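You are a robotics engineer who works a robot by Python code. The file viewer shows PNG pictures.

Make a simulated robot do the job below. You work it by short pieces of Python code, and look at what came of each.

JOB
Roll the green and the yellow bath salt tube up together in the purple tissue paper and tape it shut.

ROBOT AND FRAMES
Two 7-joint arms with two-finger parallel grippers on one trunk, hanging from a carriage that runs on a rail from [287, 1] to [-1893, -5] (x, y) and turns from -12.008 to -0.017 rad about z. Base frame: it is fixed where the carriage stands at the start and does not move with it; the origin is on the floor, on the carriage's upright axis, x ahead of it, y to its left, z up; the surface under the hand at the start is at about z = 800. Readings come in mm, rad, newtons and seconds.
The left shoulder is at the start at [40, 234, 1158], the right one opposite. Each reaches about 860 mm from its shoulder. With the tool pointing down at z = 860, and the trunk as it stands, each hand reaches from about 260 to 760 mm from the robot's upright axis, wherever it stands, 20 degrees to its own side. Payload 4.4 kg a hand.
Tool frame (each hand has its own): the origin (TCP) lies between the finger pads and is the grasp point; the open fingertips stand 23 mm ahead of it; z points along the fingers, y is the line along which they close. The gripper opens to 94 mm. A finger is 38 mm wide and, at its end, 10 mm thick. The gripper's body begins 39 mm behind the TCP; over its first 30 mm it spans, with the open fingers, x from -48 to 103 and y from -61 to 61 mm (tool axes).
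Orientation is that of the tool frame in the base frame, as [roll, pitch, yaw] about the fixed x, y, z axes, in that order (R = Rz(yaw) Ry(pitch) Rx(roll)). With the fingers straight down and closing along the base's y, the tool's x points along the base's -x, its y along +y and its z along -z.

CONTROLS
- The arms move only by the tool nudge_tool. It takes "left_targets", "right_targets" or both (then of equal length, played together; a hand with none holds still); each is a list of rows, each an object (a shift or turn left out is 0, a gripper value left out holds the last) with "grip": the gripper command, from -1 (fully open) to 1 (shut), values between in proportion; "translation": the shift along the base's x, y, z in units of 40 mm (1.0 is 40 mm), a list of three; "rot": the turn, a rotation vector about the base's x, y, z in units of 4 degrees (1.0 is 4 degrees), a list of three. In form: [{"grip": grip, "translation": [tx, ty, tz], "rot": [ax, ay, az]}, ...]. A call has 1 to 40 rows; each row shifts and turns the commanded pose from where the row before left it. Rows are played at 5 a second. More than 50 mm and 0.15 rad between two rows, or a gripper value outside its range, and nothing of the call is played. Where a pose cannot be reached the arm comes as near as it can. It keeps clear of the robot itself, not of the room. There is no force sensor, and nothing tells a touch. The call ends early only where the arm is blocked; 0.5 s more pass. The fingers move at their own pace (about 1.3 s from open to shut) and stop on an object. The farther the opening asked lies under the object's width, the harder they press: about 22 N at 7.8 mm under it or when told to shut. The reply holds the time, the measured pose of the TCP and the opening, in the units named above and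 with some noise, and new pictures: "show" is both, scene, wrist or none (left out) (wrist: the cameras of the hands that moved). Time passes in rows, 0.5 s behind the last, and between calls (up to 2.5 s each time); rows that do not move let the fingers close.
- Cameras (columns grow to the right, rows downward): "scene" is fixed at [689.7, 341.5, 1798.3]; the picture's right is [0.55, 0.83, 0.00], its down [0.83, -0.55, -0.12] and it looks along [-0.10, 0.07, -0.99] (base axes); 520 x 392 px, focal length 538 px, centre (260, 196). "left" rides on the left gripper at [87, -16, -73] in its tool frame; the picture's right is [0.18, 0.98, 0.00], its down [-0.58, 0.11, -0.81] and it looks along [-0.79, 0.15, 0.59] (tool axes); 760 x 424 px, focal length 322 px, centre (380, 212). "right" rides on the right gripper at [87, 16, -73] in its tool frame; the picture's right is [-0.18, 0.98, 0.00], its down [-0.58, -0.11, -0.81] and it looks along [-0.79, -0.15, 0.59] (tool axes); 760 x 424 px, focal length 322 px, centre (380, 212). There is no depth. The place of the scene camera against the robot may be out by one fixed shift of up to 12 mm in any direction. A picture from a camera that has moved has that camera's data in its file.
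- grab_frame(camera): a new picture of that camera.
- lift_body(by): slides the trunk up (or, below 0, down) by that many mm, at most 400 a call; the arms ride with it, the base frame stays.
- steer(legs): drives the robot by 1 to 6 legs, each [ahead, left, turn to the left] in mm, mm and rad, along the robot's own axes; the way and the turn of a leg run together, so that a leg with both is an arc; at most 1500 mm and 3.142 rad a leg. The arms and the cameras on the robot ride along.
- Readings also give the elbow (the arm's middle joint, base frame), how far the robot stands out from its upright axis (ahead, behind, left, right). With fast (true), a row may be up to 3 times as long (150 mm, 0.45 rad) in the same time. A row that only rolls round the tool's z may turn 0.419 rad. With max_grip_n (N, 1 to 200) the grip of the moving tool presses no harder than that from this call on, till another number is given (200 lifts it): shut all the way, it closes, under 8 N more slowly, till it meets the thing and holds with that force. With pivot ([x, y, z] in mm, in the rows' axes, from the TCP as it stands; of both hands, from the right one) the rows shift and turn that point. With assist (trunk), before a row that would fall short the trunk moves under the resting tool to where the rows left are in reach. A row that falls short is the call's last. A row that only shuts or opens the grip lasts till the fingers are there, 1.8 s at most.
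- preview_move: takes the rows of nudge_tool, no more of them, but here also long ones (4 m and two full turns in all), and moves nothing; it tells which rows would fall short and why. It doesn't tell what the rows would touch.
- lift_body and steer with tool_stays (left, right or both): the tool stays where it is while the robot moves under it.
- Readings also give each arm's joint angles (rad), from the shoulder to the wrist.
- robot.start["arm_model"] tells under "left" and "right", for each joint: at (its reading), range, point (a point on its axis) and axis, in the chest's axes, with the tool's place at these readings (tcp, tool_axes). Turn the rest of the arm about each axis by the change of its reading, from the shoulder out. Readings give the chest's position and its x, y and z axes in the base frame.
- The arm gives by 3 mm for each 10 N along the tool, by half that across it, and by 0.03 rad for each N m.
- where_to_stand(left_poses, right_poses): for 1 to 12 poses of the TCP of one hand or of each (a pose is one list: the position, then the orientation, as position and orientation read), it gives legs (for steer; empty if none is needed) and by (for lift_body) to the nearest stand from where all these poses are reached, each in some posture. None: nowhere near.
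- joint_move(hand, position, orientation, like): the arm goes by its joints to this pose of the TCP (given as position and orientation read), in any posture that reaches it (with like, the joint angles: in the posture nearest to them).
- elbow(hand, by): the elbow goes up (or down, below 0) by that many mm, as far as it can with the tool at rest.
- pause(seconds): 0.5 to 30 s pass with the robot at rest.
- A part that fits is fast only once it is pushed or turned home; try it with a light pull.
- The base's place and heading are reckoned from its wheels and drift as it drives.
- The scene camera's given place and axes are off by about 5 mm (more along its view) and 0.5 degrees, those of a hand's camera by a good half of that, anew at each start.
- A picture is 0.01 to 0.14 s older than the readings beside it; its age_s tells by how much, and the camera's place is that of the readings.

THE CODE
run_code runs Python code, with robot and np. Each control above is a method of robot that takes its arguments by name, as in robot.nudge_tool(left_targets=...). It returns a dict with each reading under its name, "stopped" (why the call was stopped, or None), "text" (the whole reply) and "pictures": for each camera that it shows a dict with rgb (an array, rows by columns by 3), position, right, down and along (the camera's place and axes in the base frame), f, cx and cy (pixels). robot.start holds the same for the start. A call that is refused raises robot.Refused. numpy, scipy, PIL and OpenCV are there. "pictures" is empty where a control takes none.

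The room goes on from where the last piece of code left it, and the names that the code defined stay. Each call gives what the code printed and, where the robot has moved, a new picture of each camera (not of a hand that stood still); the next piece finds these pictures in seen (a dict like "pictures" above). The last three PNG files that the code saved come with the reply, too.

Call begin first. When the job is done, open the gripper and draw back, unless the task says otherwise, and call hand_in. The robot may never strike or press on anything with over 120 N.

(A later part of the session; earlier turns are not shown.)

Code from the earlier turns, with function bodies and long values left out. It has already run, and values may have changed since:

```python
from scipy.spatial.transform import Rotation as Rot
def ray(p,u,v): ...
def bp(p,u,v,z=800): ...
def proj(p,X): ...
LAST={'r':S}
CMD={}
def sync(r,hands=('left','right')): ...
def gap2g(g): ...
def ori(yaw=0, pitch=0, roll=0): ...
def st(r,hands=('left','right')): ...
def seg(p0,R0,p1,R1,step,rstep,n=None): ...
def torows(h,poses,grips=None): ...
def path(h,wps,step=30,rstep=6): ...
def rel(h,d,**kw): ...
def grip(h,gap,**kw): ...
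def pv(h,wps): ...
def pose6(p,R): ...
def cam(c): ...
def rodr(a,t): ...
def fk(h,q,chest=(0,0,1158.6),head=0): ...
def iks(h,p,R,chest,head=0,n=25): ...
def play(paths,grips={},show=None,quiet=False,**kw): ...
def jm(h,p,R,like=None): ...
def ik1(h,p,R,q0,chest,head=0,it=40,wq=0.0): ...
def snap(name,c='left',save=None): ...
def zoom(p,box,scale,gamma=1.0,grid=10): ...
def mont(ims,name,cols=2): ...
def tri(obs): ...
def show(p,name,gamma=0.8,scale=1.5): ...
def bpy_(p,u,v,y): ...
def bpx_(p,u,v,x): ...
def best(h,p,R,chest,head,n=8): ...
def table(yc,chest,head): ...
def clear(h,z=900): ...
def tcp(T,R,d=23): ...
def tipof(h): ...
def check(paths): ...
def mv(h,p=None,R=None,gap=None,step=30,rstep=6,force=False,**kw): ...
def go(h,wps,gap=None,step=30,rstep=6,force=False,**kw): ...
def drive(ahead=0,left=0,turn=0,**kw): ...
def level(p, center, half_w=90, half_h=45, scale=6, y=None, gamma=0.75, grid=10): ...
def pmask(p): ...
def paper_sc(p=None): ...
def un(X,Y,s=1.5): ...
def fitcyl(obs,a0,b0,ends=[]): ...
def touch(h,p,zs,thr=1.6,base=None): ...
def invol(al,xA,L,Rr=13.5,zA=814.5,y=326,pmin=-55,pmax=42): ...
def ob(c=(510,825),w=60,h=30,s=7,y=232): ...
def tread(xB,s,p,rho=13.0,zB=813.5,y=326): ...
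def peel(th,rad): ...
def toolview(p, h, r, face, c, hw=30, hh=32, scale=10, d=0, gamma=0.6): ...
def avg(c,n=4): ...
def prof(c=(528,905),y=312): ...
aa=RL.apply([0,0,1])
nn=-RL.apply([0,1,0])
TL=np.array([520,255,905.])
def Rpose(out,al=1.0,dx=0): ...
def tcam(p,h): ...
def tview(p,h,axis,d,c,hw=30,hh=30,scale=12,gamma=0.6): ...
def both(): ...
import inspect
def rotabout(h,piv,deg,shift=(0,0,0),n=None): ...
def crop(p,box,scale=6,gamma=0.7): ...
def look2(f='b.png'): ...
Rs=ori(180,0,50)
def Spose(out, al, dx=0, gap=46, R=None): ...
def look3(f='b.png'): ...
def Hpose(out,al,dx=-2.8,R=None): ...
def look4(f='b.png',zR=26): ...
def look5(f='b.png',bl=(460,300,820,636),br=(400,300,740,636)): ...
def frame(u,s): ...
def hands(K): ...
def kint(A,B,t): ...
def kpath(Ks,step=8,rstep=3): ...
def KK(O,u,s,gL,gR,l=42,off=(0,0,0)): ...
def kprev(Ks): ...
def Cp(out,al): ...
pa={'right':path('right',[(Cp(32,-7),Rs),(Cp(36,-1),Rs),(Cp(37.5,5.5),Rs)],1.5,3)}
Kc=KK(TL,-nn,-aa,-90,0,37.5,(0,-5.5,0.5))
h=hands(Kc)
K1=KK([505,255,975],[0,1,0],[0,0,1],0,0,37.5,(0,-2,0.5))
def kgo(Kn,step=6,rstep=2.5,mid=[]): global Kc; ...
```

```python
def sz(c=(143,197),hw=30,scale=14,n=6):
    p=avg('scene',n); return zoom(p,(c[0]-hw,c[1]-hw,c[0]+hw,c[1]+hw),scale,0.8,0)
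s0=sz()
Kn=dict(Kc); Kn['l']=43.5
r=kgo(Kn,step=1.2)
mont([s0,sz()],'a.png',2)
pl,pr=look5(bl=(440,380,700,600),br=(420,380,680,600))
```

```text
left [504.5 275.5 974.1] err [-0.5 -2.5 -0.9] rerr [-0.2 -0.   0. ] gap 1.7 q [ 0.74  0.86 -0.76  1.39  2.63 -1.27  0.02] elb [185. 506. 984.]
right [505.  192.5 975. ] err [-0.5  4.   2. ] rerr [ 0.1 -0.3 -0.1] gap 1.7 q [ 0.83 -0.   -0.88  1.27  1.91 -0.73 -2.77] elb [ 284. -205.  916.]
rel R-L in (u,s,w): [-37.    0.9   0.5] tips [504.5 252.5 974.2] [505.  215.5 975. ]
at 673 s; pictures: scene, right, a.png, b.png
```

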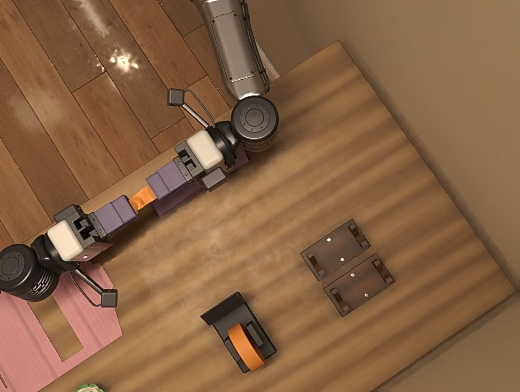

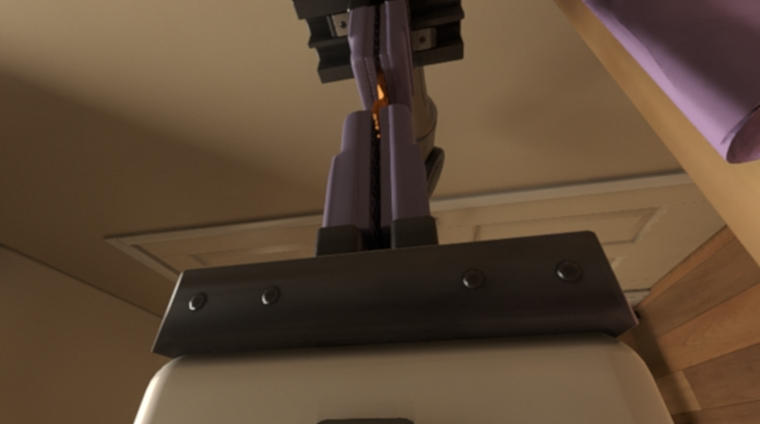

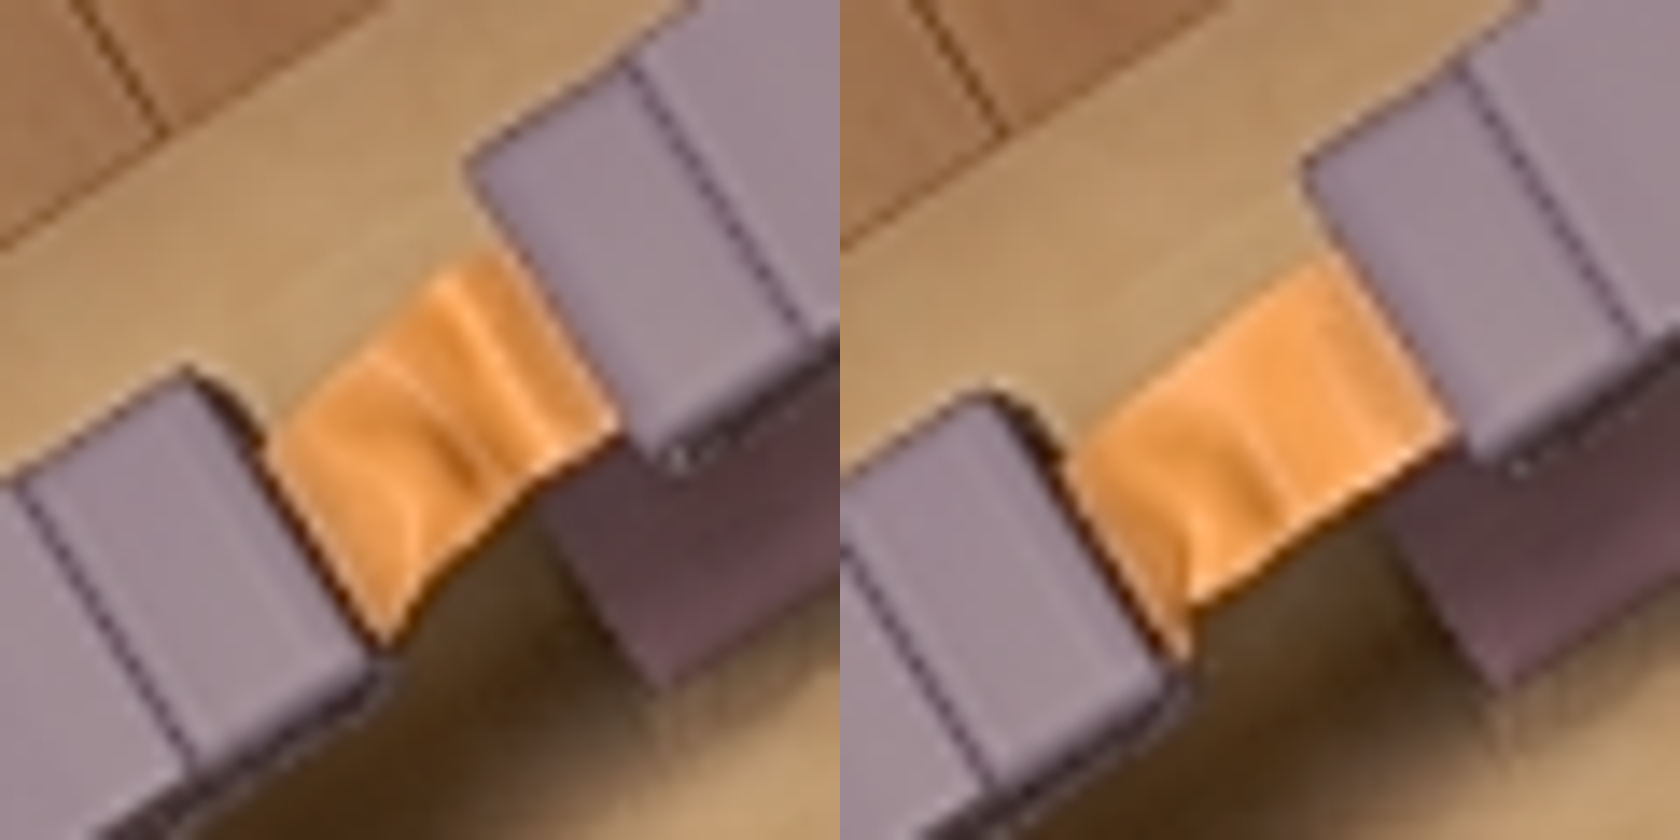

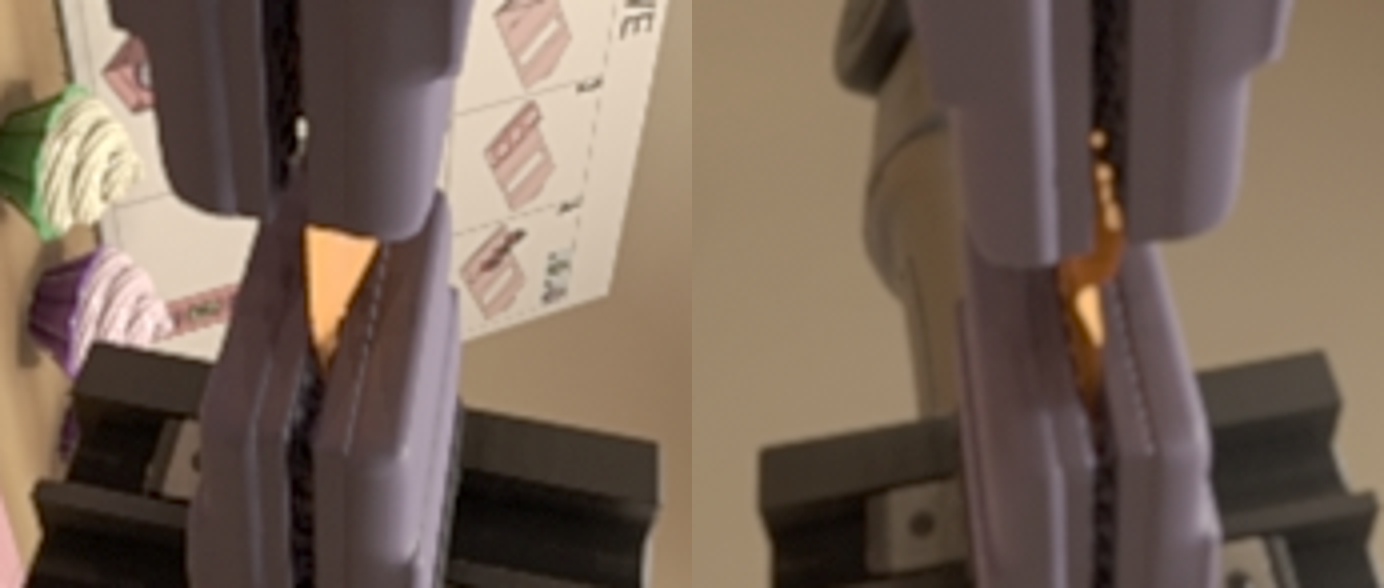

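```python
def hands(K):
    M=K['Q'].as_matrix(); u,s=M[:,0],M[:,1]; gL,gR=np.radians(K['gL']),np.radians(K['gR'])
    zL=-u*np.cos(gL)+s*np.sin(gL); yL=-(s*np.cos(gL)+u*np.sin(gL))
    zR=u*np.cos(gR)+s*np.sin(gR); yR=-(s*np.cos(gR)-u*np.sin(gR))
    RL_=Rot.from_matrix(np.stack([np.cross(yL,zL),yL,zL],1)); RR_=Rot.from_matrix(np.stack([np.cross(yR,zR),yR,zR],1))*Rot.from_euler('y',float(K.get('psi',0)),degrees=True)
    O=np.array(K['O'],float)
    return (tcp(O,RL_),RL_),(tcp(O-u*K['l']+M@np.array(K.get('off',[0,0,0]),float),RR_),RR_)
def kint(A,B,t):
    K={k:np.array(A.get(k,0),float)*(1-t)+np.array(B.get(k,0),float)*t for k in ('O','gL','gR','l','off','psi')}
    K['Q']=Rot.from_rotvec((B['Q']*A['Q'].inv()).as_rotvec()*t)*A['Q']; return K
Kn=dict(Kc); Kn['l']=41.5; Kn['psi']=8; Kn['off']=np.array([0,-2,-1.0])
r=kgo(Kn,step=1.2,rstep=1.5)
mont([sz()],'a.png',1)
pl,pr=look5(bl=(440,380,700,600),br=(420,380,680,600))
```

```text
left [502.8 275.7 973.8] err [-2.2 -2.3 -1.2] rerr [-0.2 -0.   0. ] gap 1.7 q [ 0.75  0.86 -0.76  1.38  2.63 -1.27  0.02] elb [185. 506. 984.]
right [501.7 192.9 974. ] err [0.9 2.2 1. ] rerr [-0.1 -0.1  0.1] gap 1.7 q [ 0.81  0.04 -0.95  1.38  1.76 -0.53 -2.6 ] elb [ 279. -219.  910.]
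rel R-L in (u,s,w): [-37.    0.1   2.1] tips [502.8 252.7 973.9] [504.9 215.7 974. ]
at 675 s; pictures: scene, right, a.png, b.png
```

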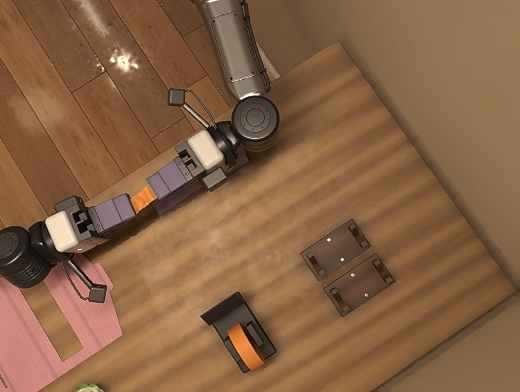

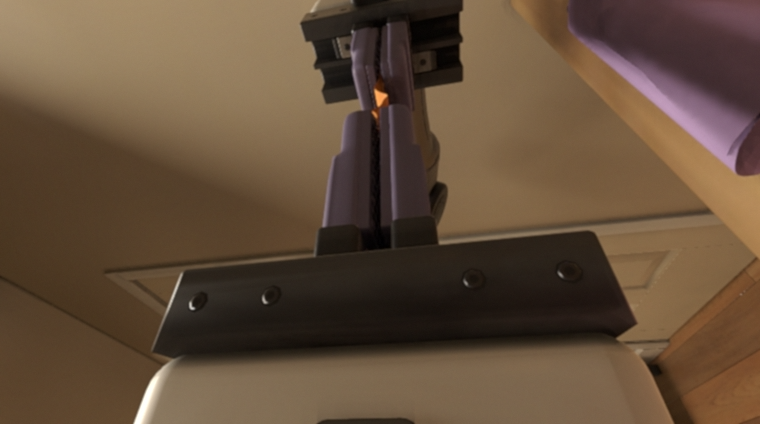

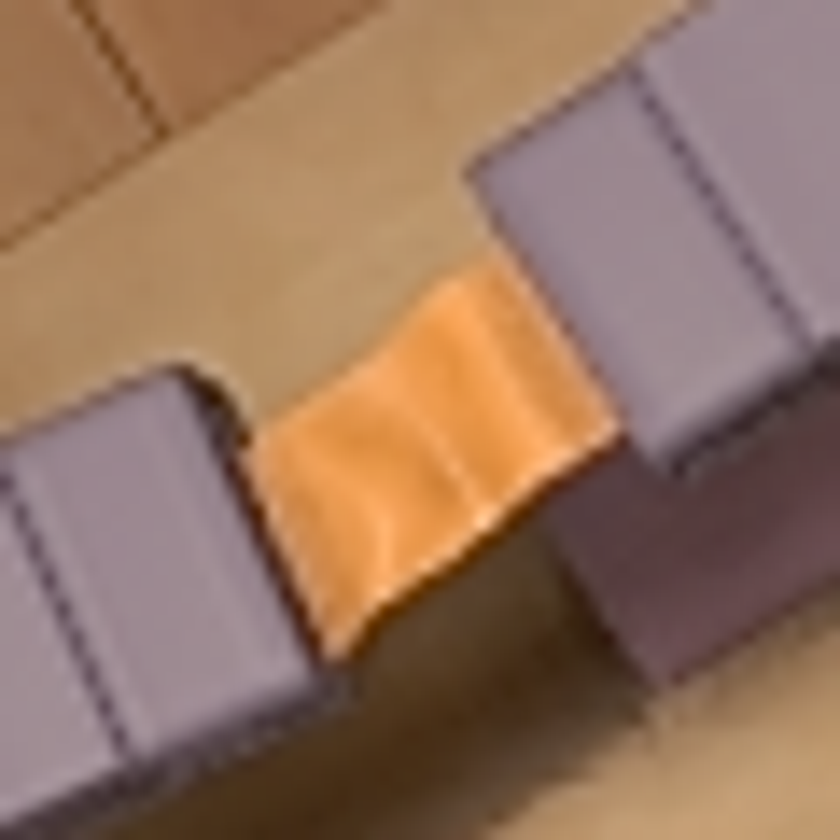

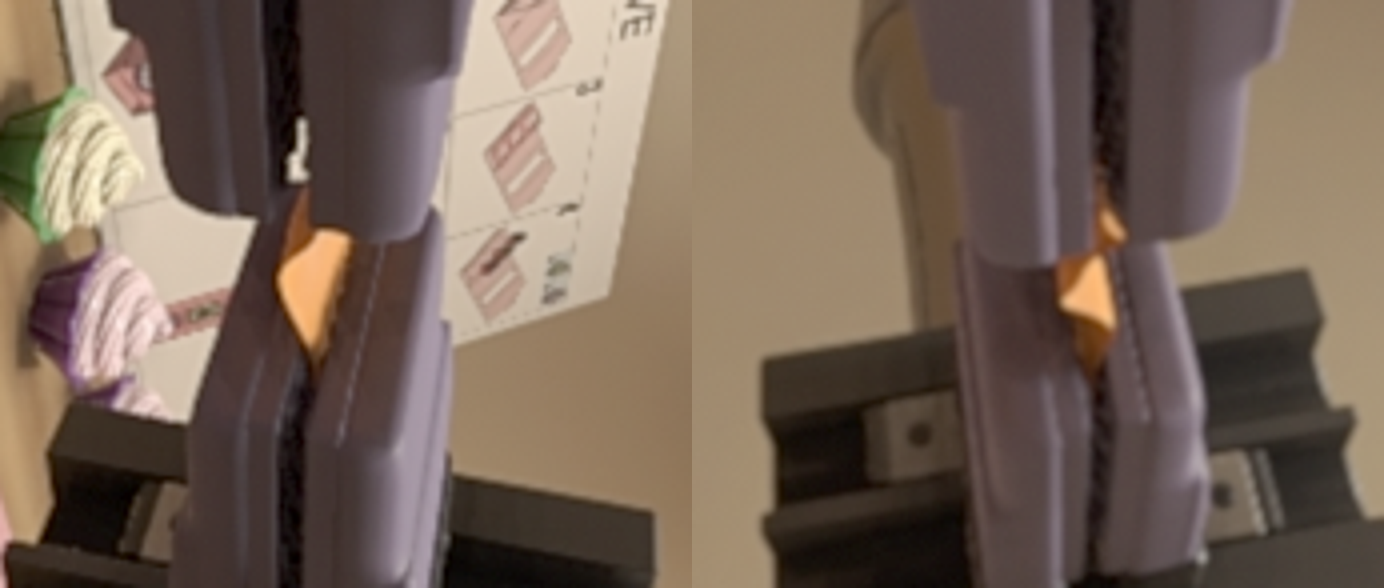

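```python
Kn=dict(Kc); Kn['l']=40; Kn['Q']=frame([0,1,0],[1,0,0]); Kn['off']=np.array([0,-1,-1.0]); Kn['O']=np.array([505,255,980.])
r=kgo(Kn,step=5,rstep=3)
pl,pr=look5(bl=(440,380,700,600),br=(420,380,680,600))
```

```text
left [502.5 275.4 980.4] err [-2.5 -2.6  0.4] rerr [-0.2  0.  -0. ] gap 1.7 q [ 0.69  0.82 -0.63  1.4   2.54 -1.31  1.66] elb [183. 497. 967.]
right [504.3 193.3 984. ] err [ 0.3  1.1 -0.2] rerr [ 0.2  0.2 -0.3] gap 1.7 q [ 1.02  0.09 -1.15  1.31  1.99 -0.59 -1.04] elb [ 324. -236.  972.]
rel R-L in (u,s,w): [-36.3   1.9  -0.4] tips [502.5 252.4 980.5] [504.4 216.1 980.9]
at 681 s; pictures: scene, right, left, b.png
```

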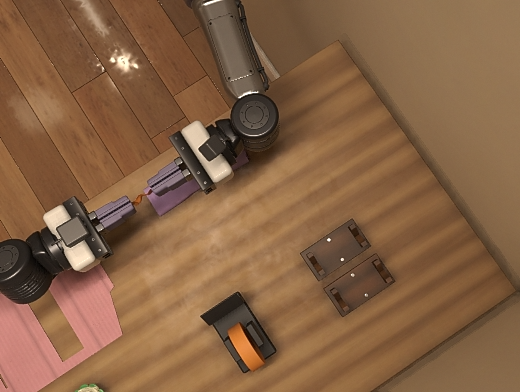

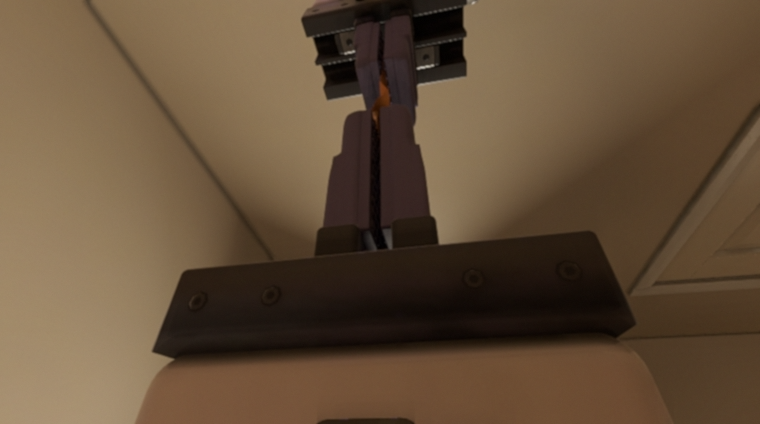

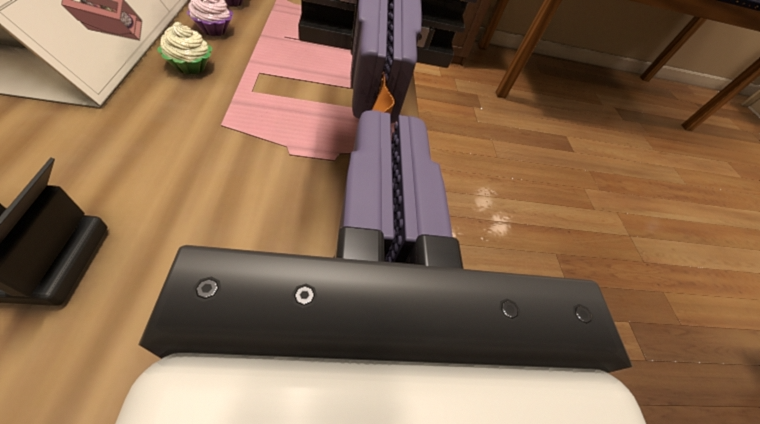

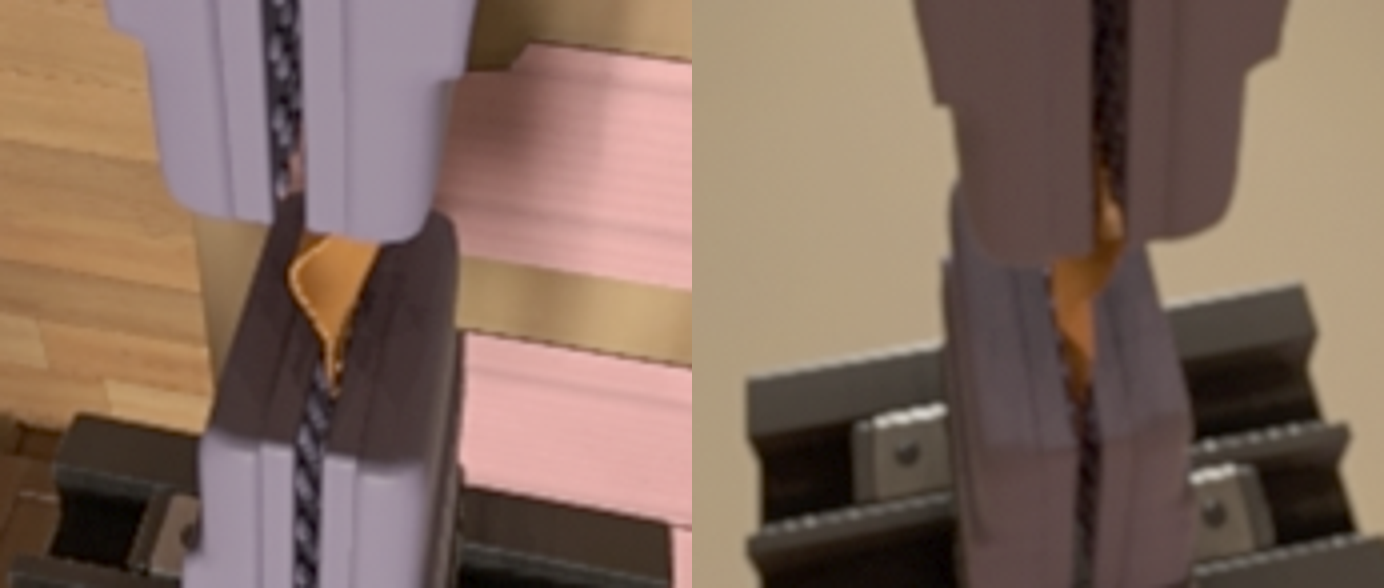

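```python
def K_(O,yaw,gL,gR,l=40,off=(0,-1,-1),s=(0,0,-1),psi=8,sl=0):
    u=[np.cos(np.radians(yaw))*np.cos(np.radians(sl)),np.sin(np.radians(yaw))*np.cos(np.radians(sl)),np.sin(np.radians(sl))]
    K=KK(O,u,s,gL,gR,l,off); K['psi']=psi; return K
def kp(Ks,step=15,rstep=7):
    pa=kpath(Ks,step,rstep); n=len(pa['left']); idx=np.unique(np.linspace(0,n-1,min(n,40)).round().astype(int))
    t=robot.preview_move(left_targets=torows('left',[pa['left'][i] for i in idx]),right_targets=torows('right',[pa['right'][i] for i in idx]))['text']
    return n,t[:330]
KA=K_([505,255,975],85,25,15,s=(0.6,0,-0.8))
KB=K_([505,262,960],68,50,30)
for yaw in (5,12,20):
  for y in (295,315):
    for gL,gR in ((70,36),(60,45)):
        KC=K_([500,y,900],yaw+10,gL,gR); KD=K_([497,y,832],yaw,gL,gR)
        print(yaw,y,gL,gR,kp([Kc,KA,KB,KC,KD]))
```

```text
5 295 70 36 (30, 'every row is in reach')
5 295 60 45 (29, 'every row is in reach')
5 315 70 36 (30, 'right hand would fall short: row 30 (row 30: joint 2, 7 at its end (1 is at the shoulder); short by 7.0 mm and 0.017 rad; the last pose is in reach with the trunk moved by -100.0 mm; with assist the robot looks for a place from which the rows are in reach)')
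5 315 60 45 (29, 'right hand would fall short: row 29 (row 29: joint 2, 7 at its end (1 is at the shoulder); short by 13.0 mm and 0.035 rad; no clear posture reaches the last pose from here; it does with the tool turned by [0.105, 0.192, 0.157] rad about the base axes; with assist the robot looks for a place from which the rows are in reach)')
12 295 70 36 (29, 'every row is in reach')
12 295 60 45 (28, 'every row is in reach')
12 315 70 36 (29, 'every row is in reach')
12 315 60 45 (29, 'every row is in reach')
20 295 70 36 (28, 'every row is in reach')
20 295 60 45 (27, 'every row is in reach')
20 315 70 36 (28, 'every row is in reach')
20 315 60 45 (28, 'every row is in reach')
at 681 s; pictures: scene
```

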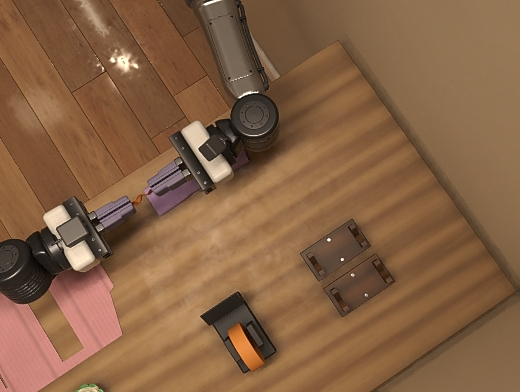

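```python
r=kgo(KA,step=5,rstep=3)
pl,pr=look5('a.png',bl=(400,380,700,620),br=(380,380,680,620))
r=kgo(KB,step=5,rstep=3)
pl,pr=look5(bl=(400,380,700,620),br=(380,380,680,620))
```

```text
left [498.6 275.4 981.9] err [-2.4 -0.9 -0.9] rerr [ 0.3 -0.3  0.3] gap 1.7 q [ 0.88  1.03 -0.93  1.62  2.36 -0.98  2.74] elb [ 165.  545. 1037.]
right [498.9 196.8 984.1] err [0.1 3.5 1.1] rerr [-0.2  0.  -0.3] gap 1.7 q [ 1.39  0.16 -1.68  1.44  2.13 -0.18  0.19] elb [ 364. -260. 1088.]
rel R-L in (u,s,w): [-35.5  -1.3  -3.8] tips [502.7 254.2 974. ] [501.9 218.6 977.4]
left [508.3 274.6 978.4] err [-2.2 -1.1  0.8] rerr [-0.1  0.  -0.2] gap 1.7 q [ 1.78  0.83 -2.09  1.41  2.52 -1.25  3.01] elb [ 265.  493. 1199.]
right [485.3 207.5 972.4] err [-1.2  2.4  0. ] rerr [0.  0.1 0.2] gap 1.7 q [ 1.75 -0.   -2.13  1.48  2.66  0.01  0.83] elb [ 368. -204. 1211.]
rel R-L in (u,s,w): [-36.3  -0.2  -0.6] tips [502.7 260.9 960.8] [489.6 227.  961. ]
at 689 s; pictures: scene, right, left, a.png, b.png
```

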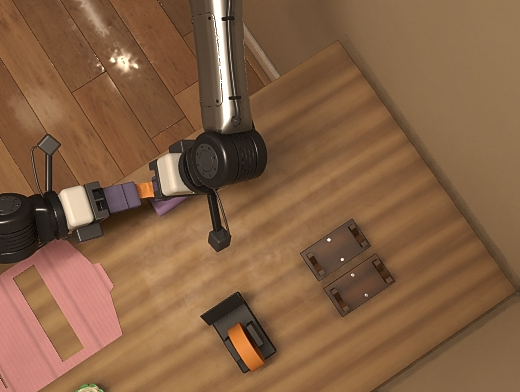

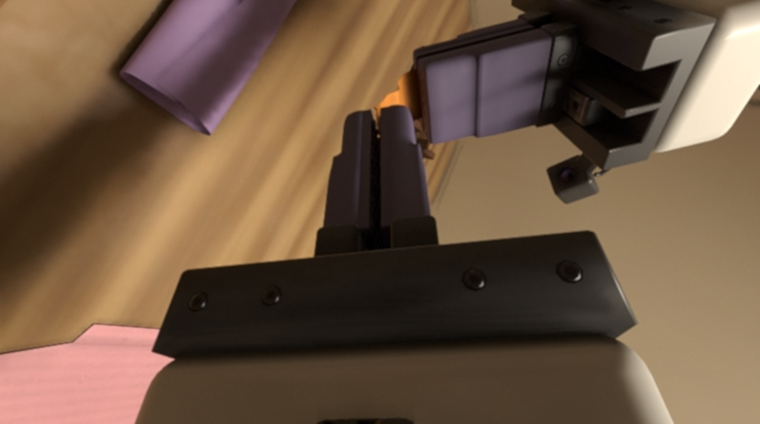

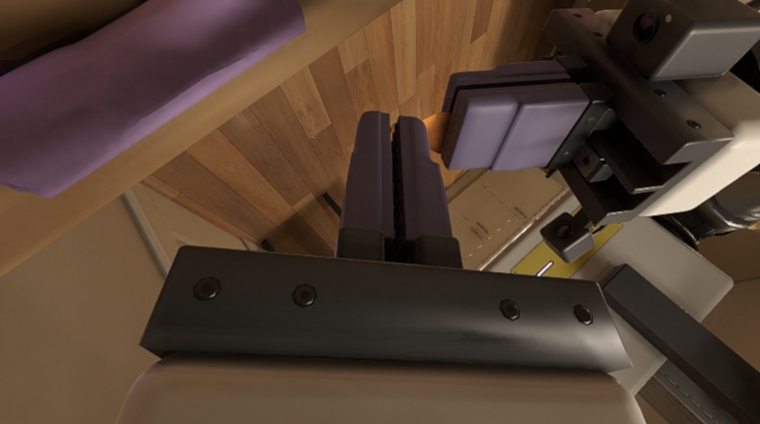

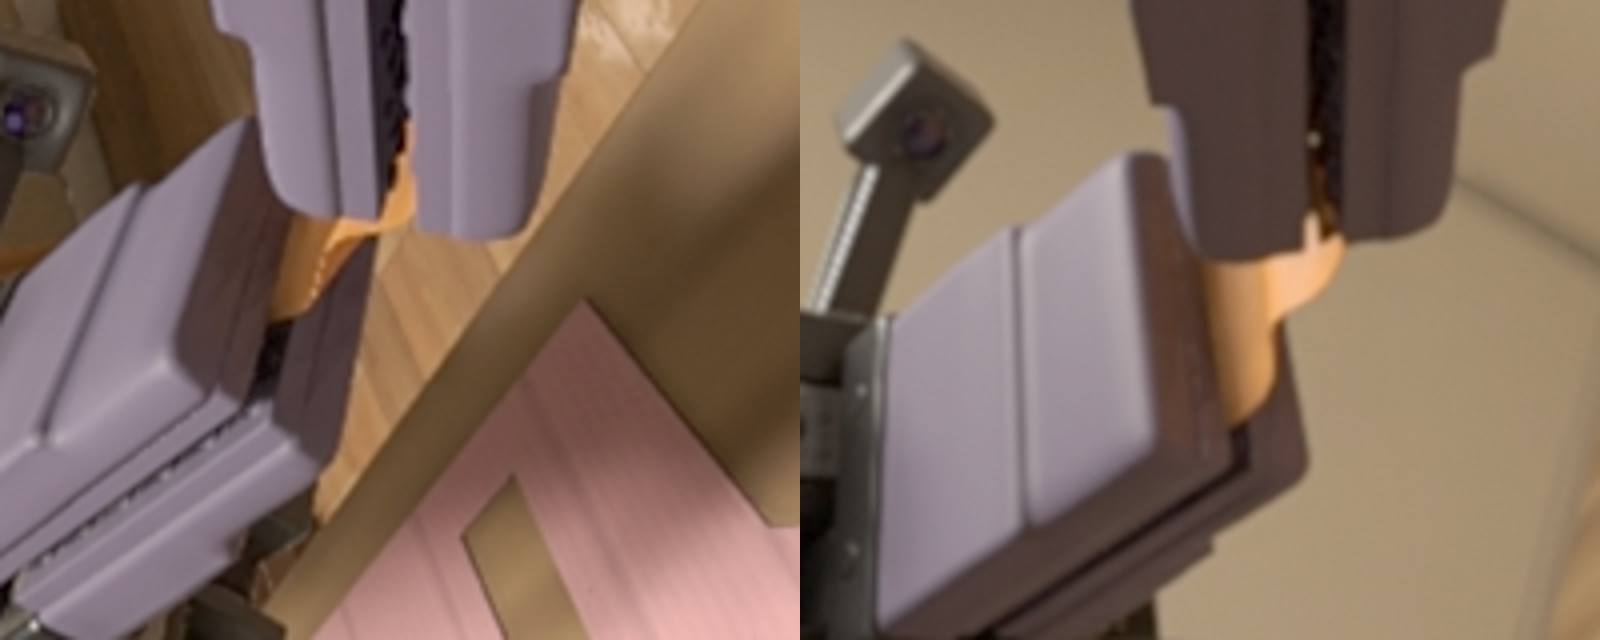

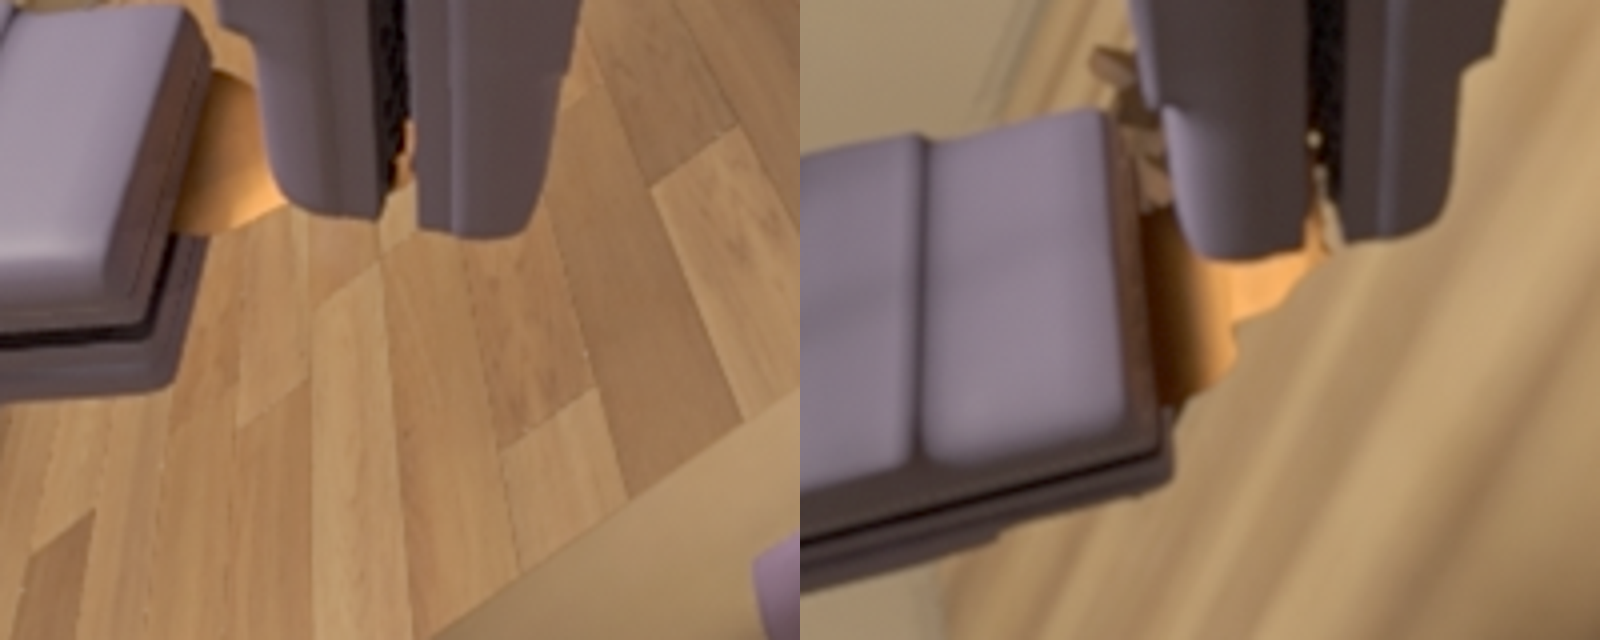

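```python
KC=K_([502,280,935],40,60,34,l=39.5)
KD=K_([500,298,900],14,70,36,l=39.5); KE=K_([497,300,832],10,70,36,l=39.5)
print(kp([Kc,KC,KD,KE],8,3))
r=kgo(KC,step=5,rstep=2)
pl,pr=look5(bl=(400,380,700,620),br=(380,380,680,620))
```

```text
(29, 'right hand would fall short: row 8, 9, 10, 11, 12, 13, 14, 15, 16, 17, 18, 19, 20, 23, 26, 28 (row 8: joint 2, 3, 5 at its end (1 is at the shoulder); short by 6.0 mm and 0.052 rad; another posture of the arm reaches the last pose; with assist the robot looks for a place from which the rows are in reach)')
PREVIEW: right hand would fall short: row 12, 13, 14, 15 (row 12: joint 2, 3, 5 at its end (1 is at the shoulder); short by 4.0 mm and 0.035 rad; another posture of the arm reaches the last pose; with assist the robot looks for a place from which the rows are in reach)
Traceback (most recent call last):
  File "code137", line 4, in <module>
    r=kgo(KC,step=5,rstep=2)
  File "code130", line 7, in kgo
    if not check(pa): raise RuntimeError('preview')
                      ^^^^^^^^^^^^^^^^^^^^^^^^^^^^^
RuntimeError: preview
at 689 s; pictures: scene
```

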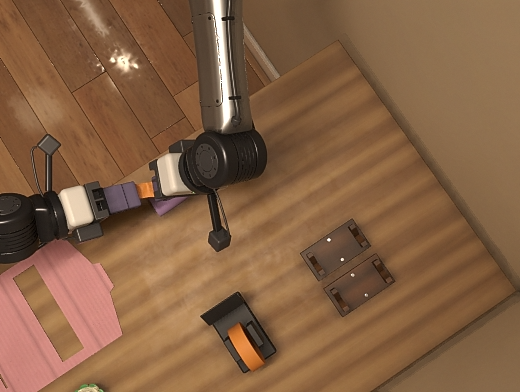

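```python
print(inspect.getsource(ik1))
r=LAST['r']; print({k:r[k] for k in r if 'chest' in k or 'base' in k})
ch=np.array(r['chest_position']) if 'chest_position' in r else None
for nm,K in (('KB',Kc),('KC',KC),('KE',KE)):
    h=hands(K)
    sol=iks('right',h[1][0],h[1][1],ch,0.009,40)
    print(nm,len(sol))
    for m,q,pts in sorted(sol,key=lambda a:(a[1][5]>0,a[1][2]))[::2]: print('  ',round(m,2),q.round(2),np.round(pts[3]))
```

```text
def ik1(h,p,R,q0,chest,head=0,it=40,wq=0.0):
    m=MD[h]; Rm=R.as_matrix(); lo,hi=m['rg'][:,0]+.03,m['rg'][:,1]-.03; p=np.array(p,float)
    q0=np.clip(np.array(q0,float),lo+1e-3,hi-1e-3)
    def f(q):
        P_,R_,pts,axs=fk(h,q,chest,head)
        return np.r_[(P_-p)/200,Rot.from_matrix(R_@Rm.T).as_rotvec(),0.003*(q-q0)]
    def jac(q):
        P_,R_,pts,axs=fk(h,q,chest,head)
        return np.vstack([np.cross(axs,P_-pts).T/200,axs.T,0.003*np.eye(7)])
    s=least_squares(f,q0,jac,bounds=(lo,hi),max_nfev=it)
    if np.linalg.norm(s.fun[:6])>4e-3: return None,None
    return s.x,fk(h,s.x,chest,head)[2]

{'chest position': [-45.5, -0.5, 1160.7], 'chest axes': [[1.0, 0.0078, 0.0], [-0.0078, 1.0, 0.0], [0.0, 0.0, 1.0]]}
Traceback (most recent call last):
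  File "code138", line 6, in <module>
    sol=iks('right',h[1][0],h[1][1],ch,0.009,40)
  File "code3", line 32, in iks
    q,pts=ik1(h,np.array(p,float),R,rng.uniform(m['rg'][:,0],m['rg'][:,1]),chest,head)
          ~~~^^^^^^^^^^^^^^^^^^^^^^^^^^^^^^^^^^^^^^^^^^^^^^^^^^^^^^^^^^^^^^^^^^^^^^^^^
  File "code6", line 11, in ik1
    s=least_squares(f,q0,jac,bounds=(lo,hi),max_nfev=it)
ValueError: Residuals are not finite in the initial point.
at 689 s; pictures: none, as the robot has not moved
```

```python
ch=np.array(r['chest position'])
for nm,K in (('KB',Kc),('KC',KC),('KE',KE)):
    h=hands(K)
    sol=iks('right',h[1][0],h[1][1],ch,0.008,50)
    print(nm,len(sol))
    for m,q,pts in sorted(sol,key=lambda a:(a[1][5]>0,a[1][2]))[::2]: print('  ',round(m,2),q.round(2),np.round(pts[3]))
```

```text
KB 35
   0.11 [ 1.74  0.   -2.12  1.48  0.09 -0.02 -2.89] [ 368. -206. 1208.]
   0.03 [ 1.73  0.01 -2.11  1.48  0.5  -0.02  2.97] [ 368. -208. 1206.]
   0.52 [ 1.32  0.12 -1.55  1.48  1.29 -0.49  1.7 ] [ 361. -245. 1070.]
   0.52 [ 1.28  0.12 -1.48  1.48  1.26 -0.54  1.67] [ 357. -244. 1054.]
   0.52 [ 1.27  0.12 -1.48  1.48  1.26 -0.54  1.66] [ 356. -244. 1053.]
   0.51 [ 1.22  0.11 -1.41  1.48  1.23 -0.6   1.63] [ 351. -242. 1036.]
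   0.46 [ 1.04  0.06 -1.16  1.48  1.12 -0.8   1.5 ] [ 327. -224.  982.]
   0.39 [ 0.91 -0.02 -0.98  1.48  1.02 -0.95  1.4 ] [ 302. -200.  945.]
   0.32 [ 0.83 -0.08 -0.85  1.48  0.95 -1.05  1.32] [ 284. -179.  925.]
   0.3 [ 0.81 -0.1  -0.82  1.48  0.93 -1.07  1.3 ] [ 278. -173.  920.]
   0.27 [ 0.77 -0.13 -0.76  1.48  0.89 -1.12  1.26] [ 269. -161.  912.]
   0.03 [ 0.6  -0.37 -0.44  1.48  0.65 -1.35  1.01] [214. -85. 893.]
   0.03 [ 0.6  -0.37 -0.44  1.48  0.65 -1.35  1.01] [214. -84. 893.]
   0.03 [ 1.75  0.   -2.13  1.48  2.83  0.02  0.66] [ 368. -205. 1210.]
   0.11 [ 1.74  0.01 -2.12  1.48 -2.75  0.02 -0.05] [ 368. -207. 1206.]
   0.5 [ 1.49  0.1  -1.78  1.48 -1.78  0.3  -1.32] [ 370. -239. 1125.]
   0.5 [ 1.19  0.1  -1.37  1.48 -1.93  0.64 -1.53] [ 347. -240. 1027.]
   0.21 [ 0.72 -0.19 -0.68  1.48 -2.31  1.18 -1.94] [ 255. -143.  904.]
KC 32
   0.03 [ 1.99 -0.37 -2.42  1.56  0.24 -0.51 -2.23] [ 316.  -77. 1280.]
   0.09 [ 1.93 -0.31 -2.34  1.56  0.32 -0.53 -2.42] [ 331.  -97. 1264.]
   0.18 [ 1.37 -0.04 -1.69  1.56  0.49 -0.85  2.82] [ 361. -187. 1082.]
   0.35 [ 1.06 -0.05 -1.34  1.56  0.42 -1.01  2.42] [ 324. -182.  983.]
   0.33 [ 0.99 -0.07 -1.26  1.56  0.39 -1.04  2.33] [ 311. -176.  963.]
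   0.3 [ 0.9  -0.1  -1.16  1.56  0.35 -1.08  2.21] [ 292. -164.  939.]
   0.18 [ 0.69 -0.22 -0.93  1.56  0.24 -1.16  1.93] [ 240. -126.  896.]
   0.14 [ 0.64 -0.26 -0.87  1.56  0.2  -1.17  1.85] [ 224. -113.  888.]
   0.03 [ 0.52 -0.37 -0.72  1.56  0.11 -1.2   1.67] [186. -78. 877.]
   0.03 [ 0.52 -0.37 -0.72  1.56  0.11 -1.2   1.67] [186. -78. 877.]
   0.13 [ 1.83 -0.22 -2.22  1.56 -2.73  0.59  0.46] [ 348. -124. 1234.]
   0.22 [ 1.59 -0.09 -1.95  1.56 -2.65  0.72  0.01] [ 366. -168. 1158.]
   0.22 [ 1.48 -0.06 -1.82  1.56 -2.64  0.79 -0.17] [ 366. -180. 1118.]
   0.2 [ 1.29 -0.03 -1.61  1.56 -2.66  0.89 -0.42] [ 355. -189. 1056.]
   0.18 [ 1.2  -0.03 -1.5   1.56 -2.68  0.94 -0.54] [ 345. -189. 1027.]
   0.05 [ 0.86 -0.12 -1.13  1.56 -2.81  1.09 -0.97] [ 285. -160.  932.]
KE 26
   0.03 [ 1.26 -0.37 -1.91  1.2   0.36 -1.19 -2.93] [ 313.  -69. 1046.]
   0.03 [ 1.22 -0.36 -1.86  1.2   0.31 -1.2  -2.97] [ 311.  -72. 1034.]
   0.03 [ 0.92 -0.33 -1.5   1.2  -0.01 -1.25  2.97] [270. -82. 953.]
   0.07 [ 0.86 -0.33 -1.44  1.2  -0.07 -1.25  2.91] [259. -81. 940.]
   0.05 [ 0.78 -0.35 -1.34  1.2  -0.15 -1.24  2.82] [242. -77. 924.]
   0.05 [ 0.77 -0.35 -1.32  1.2  -0.17 -1.24  2.8 ] [238. -76. 921.]
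   0.05 [ 0.76 -0.35 -1.31  1.2  -0.18 -1.23  2.79] [236. -75. 919.]
   0.03 [ 0.69 -0.37 -1.23  1.2  -0.25 -1.22  2.72] [220. -69. 907.]
   0.03 [ 0.69 -0.37 -1.23  1.2  -0.25 -1.22  2.72] [220. -69. 907.]
   0.03 [ 0.69 -0.37 -1.23  1.2  -0.25 -1.22  2.72] [220. -69. 907.]
   0.03 [ 1.26 -0.37 -1.91  1.2  -2.79  1.19  0.22] [ 313.  -69. 1046.]
   0.03 [ 1.21 -0.36 -1.86  1.2  -2.83  1.2   0.17] [ 310.  -73. 1033.]
   0.03 [ 1.21 -0.36 -1.86  1.2  -2.83  1.2   0.17] [ 310.  -73. 1033.]
at 689 s; pictures: none, as the robot has not moved
```

```python
for by in (-40,-60):
    r=robot.elbow(hand='right',by=by); LAST['r']=r; st(r,['right','left'])
pl,pr=look5(bl=(400,380,700,620),br=(380,380,680,620))
```

```text
right [485.3 207.4 972.3] err [-1.2  2.3 -0.1] rerr [0.  0.1 0.2] gap 1.7 q [ 1.75 -0.   -2.13  1.48  2.66  0.01  0.83] elb [ 368. -204. 1211.]
left [508.3 274.5 978.4] err [-2.2 -1.2  0.8] rerr [-0.1  0.  -0.2] gap 1.7 q [ 1.78  0.83 -2.09  1.41  2.52 -1.25  3.01] elb [ 265.  493. 1199.]
right [485.3 207.4 972.3] err [-1.2  2.3 -0.1] rerr [0.  0.1 0.2] gap 1.7 q [ 1.75 -0.   -2.13  1.48  2.66  0.01  0.83] elb [ 368. -204. 1211.]
left [508.3 274.6 978.3] err [-2.2 -1.1  0.7] rerr [-0.1  0.  -0.1] gap 1.7 q [ 1.78  0.83 -2.09  1.41  2.52 -1.25  3.01] elb [ 265.  493. 1199.]
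at 690 s; pictures: scene, b.png
```

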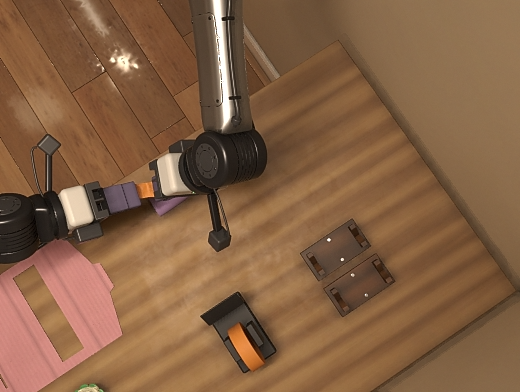

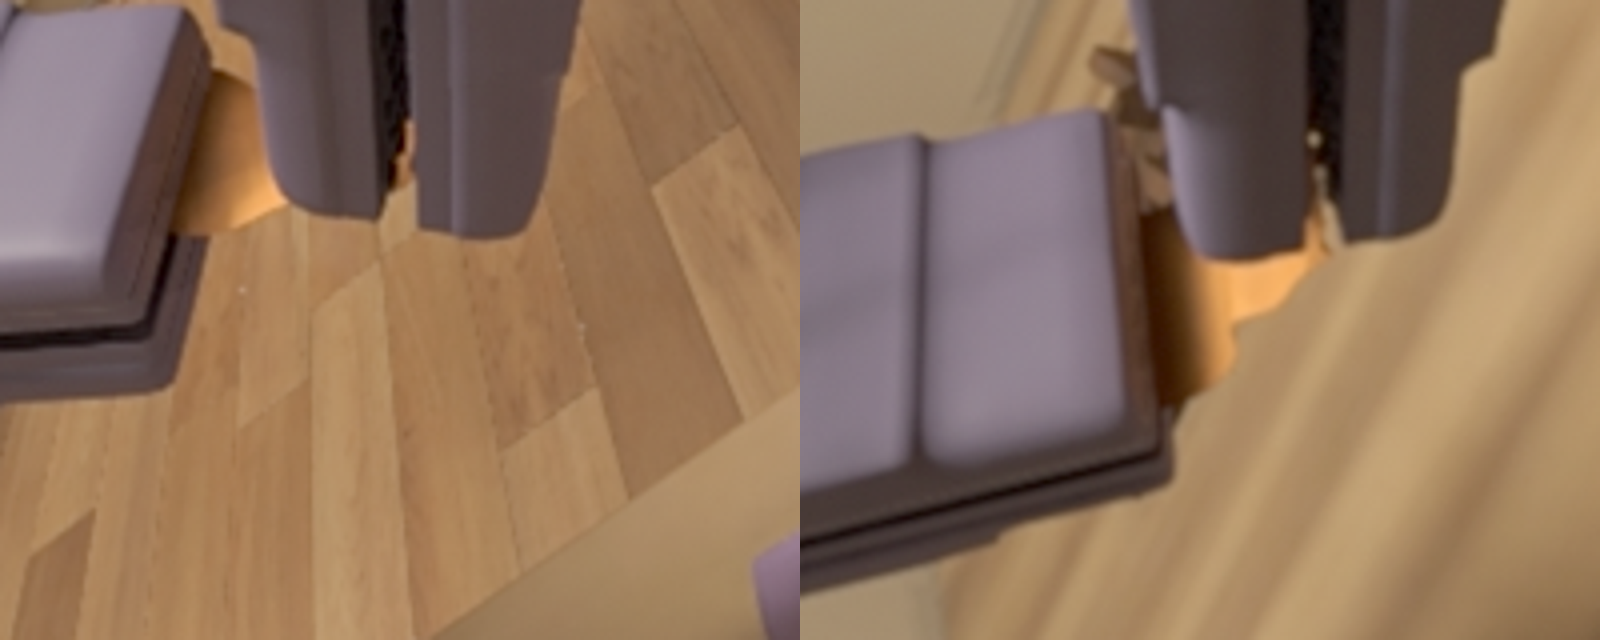

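```python
print(r['text'][:300])
q=np.array(r['right_joint angles'])
for q5,q6 in ((2.66,0.01),(2.66,-0.25),(2.2,-0.25),(1.6,-0.25)):
    qq=q.copy(); qq[4]=q5; qq[5]=q6
    P_,R_,pts,axs=fk('right',qq,ch,0.008); z=R_[:,2]
    print(q5,q6,'yaw',np.degrees(np.arctan2(z[1],z[0])).round(1),'dip',np.degrees(np.arcsin(-z[2])).round(1))
```

```text
t: 690.2
left_position: [508.3, 274.6, 978.3]
left_orientation: [2.442, 0.0, -0.386]
left_finger_gap: 1.7
left_joint angles: [1.775, 0.827, -2.086, 1.408, 2.517, -1.246, 3.009]
left_elbow: [264.7, 493.2, 1199.0]
right_position: [485.3, 207.4, 972.3]
right_orientation: [2.09, -0.072, 2.882]
right_fin
2.66 0.01 yaw 77.7 dip 29.9
2.66 -0.25 yaw 91.7 dip 39.3
2.2 -0.25 yaw 85.1 dip 43.5
1.6 -0.25 yaw 73.6 dip 44.1
at 690 s; pictures: none, as the robot has not moved
```

```python
Kn=dict(Kc); Kn['gR']=42; Kn['psi']=14; Kn['l']=39
r=kgo(Kn,step=2,rstep=1.2)
for by in (-40,):
    r=robot.elbow(hand='right',by=by); LAST['r']=r; st(r,['right','left'])
pl,pr=look5(bl=(400,380,700,620),br=(380,380,680,620))
```

```text
left [508.1 274.6 978.8] err [-2.4 -1.1  1.2] rerr [-0.1  0.  -0.2] gap 1.7 q [ 1.78  0.83 -2.08  1.41  2.52 -1.25  3.01] elb [ 262.  496. 1200.]
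right [489.5 211.3 976.2] err [-0.8  3.3  0.3] rerr [-0.4 -0.  -0. ] gap 1.7 q [ 1.75 -0.04 -2.06  1.35  2.43 -0.35  1.11] elb [ 366. -189. 1209.]
rel R-L in (u,s,w): [-34.3   0.   -1. ] tips [502.5 260.9 961.2] [490.6 228.7 961.2]
right [489.9 209.9 977.4] err [-0.4  1.9  1.5] rerr [-0.1  0.   0. ] gap 1.7 q [ 1.63  0.02 -1.87  1.35  2.04 -0.47  1.35] elb [ 371. -210. 1166.]
left [508.6 274.8 978.6] err [-1.9 -0.9  1. ] rerr [-0.1 -0.  -0.1] gap 1.7 q [ 1.8   0.82 -2.12  1.41  2.54 -1.24  3.  ] elb [ 261.  493. 1200.]
at 694 s; pictures: scene, right, b.png
```

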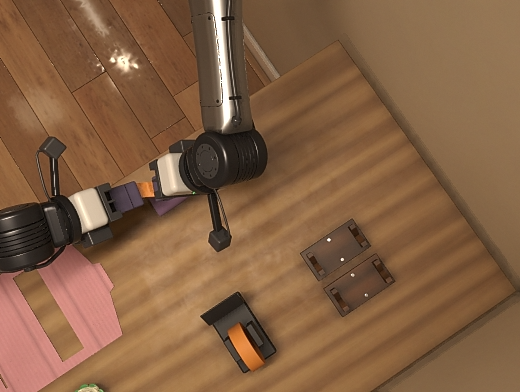

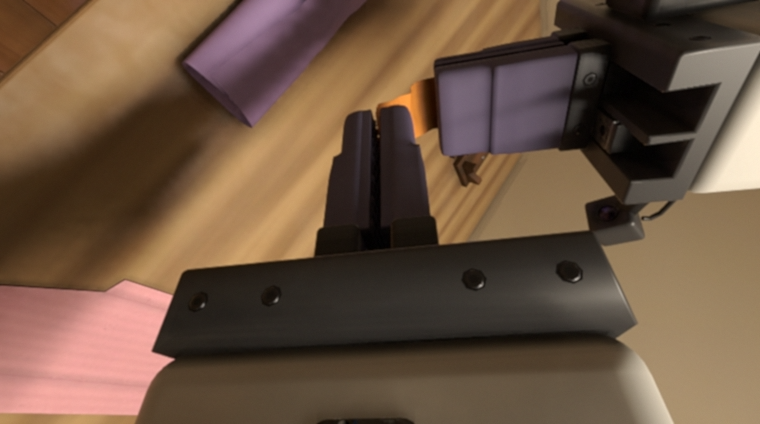

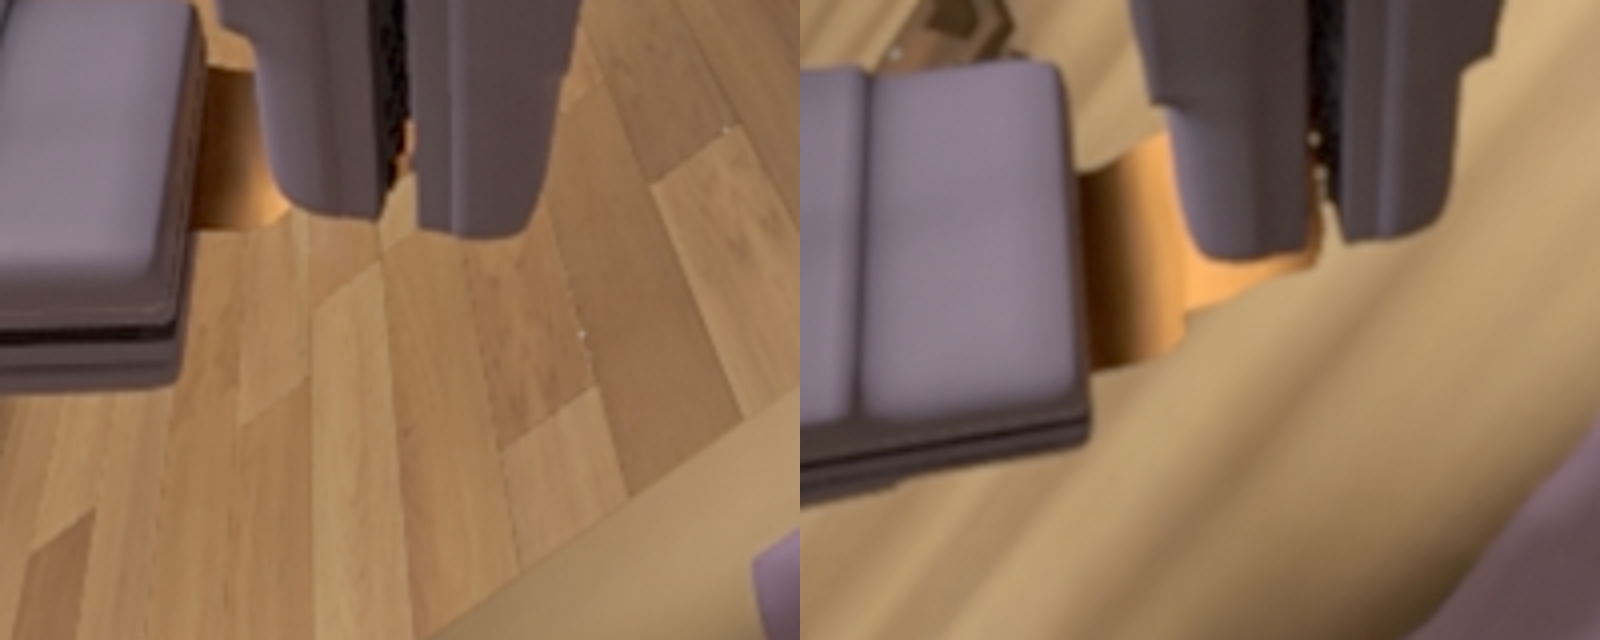

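```python
r=robot.elbow(hand='right',by=-120); LAST['r']=r; st(r,['right','left'])
KC=K_([502,280,935],42,60,40,l=39,psi=10)
KD=K_([500,298,900],20,68,38,l=39); KE=K_([497,302,832],18,68,38,l=39)
print(kp([Kc,KC,KD,KE],8,3))
```

```text
right [489.4 210.  977.3] err [-0.9  2.   1.4] rerr [-0.2  0.   0. ] gap 1.7 q [ 1.26  0.03 -1.34  1.35  1.46 -0.88  1.47] elb [ 355. -215. 1047.]
left [508.4 274.3 978.3] err [-2.1 -1.4  0.7] rerr [-0.1  0.  -0.2] gap 1.7 q [ 1.8   0.82 -2.12  1.41  2.54 -1.24  3.  ] elb [ 262.  491. 1206.]
(27, 'every row is in reach')
at 696 s; pictures: scene
```

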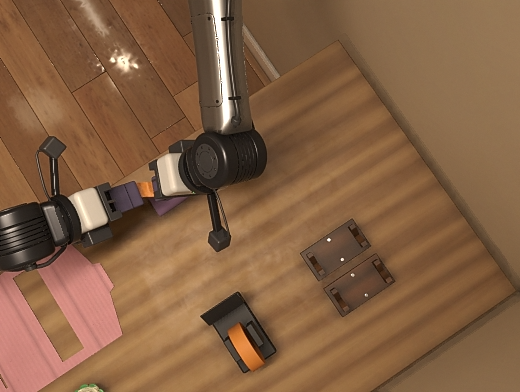

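```python
r=kgo(KC,step=5,rstep=2)
pl,pr=look5('a.png',bl=(400,380,700,620),br=(380,380,680,620))
r=kgo(KD,step=5,rstep=2)
show(avg('left',3),'l.png',0.7); show(avg('right',3),'r.png',0.7)
```

```text
left [508.3 286.4 955.9] err [-2.2 -1.3  1. ] rerr [-0.   0.1  0.2] gap 1.7 q [ 1.78  0.73 -2.12  1.34  2.34 -1.42  2.69] elb [ 285.  468. 1202.]
right [461.2 240.7 950.9] err [-2.3  2.1  0.3] rerr [-0.2  0.1  0.1] gap 1.7 q [ 1.17 -0.05 -1.4   1.52  0.65 -0.99  2.38] elb [ 343. -182. 1016.]
rel R-L in (u,s,w): [-36.7  -0.3   1.6] tips [499.7 278.7 936. ] [471.4 255.3 936.3]
left [505.9 298.1 921.2] err [-2.2 -2.8 -0.1] rerr [-0.1 -0.1  0.2] gap 1.7 q [ 1.75  0.7  -2.14  1.37  2.12 -1.4   2.4 ] elb [ 295.  457. 1195.]
right [446.7 276.5 914.9] err [-1.2  1.9 -0.1] rerr [-0.1  0.2  0. ] gap 1.7 q [ 1.02 -0.25 -1.4   1.39  0.2  -1.26  2.75] elb [ 304. -110.  976.]
rel R-L in (u,s,w): [-36.5  -0.9   3.2] tips [497.8 295.1 899.9] [462.4 285.6 900.8]
at 702 s; pictures: scene, right, left, a.png, l.png, r.png
```

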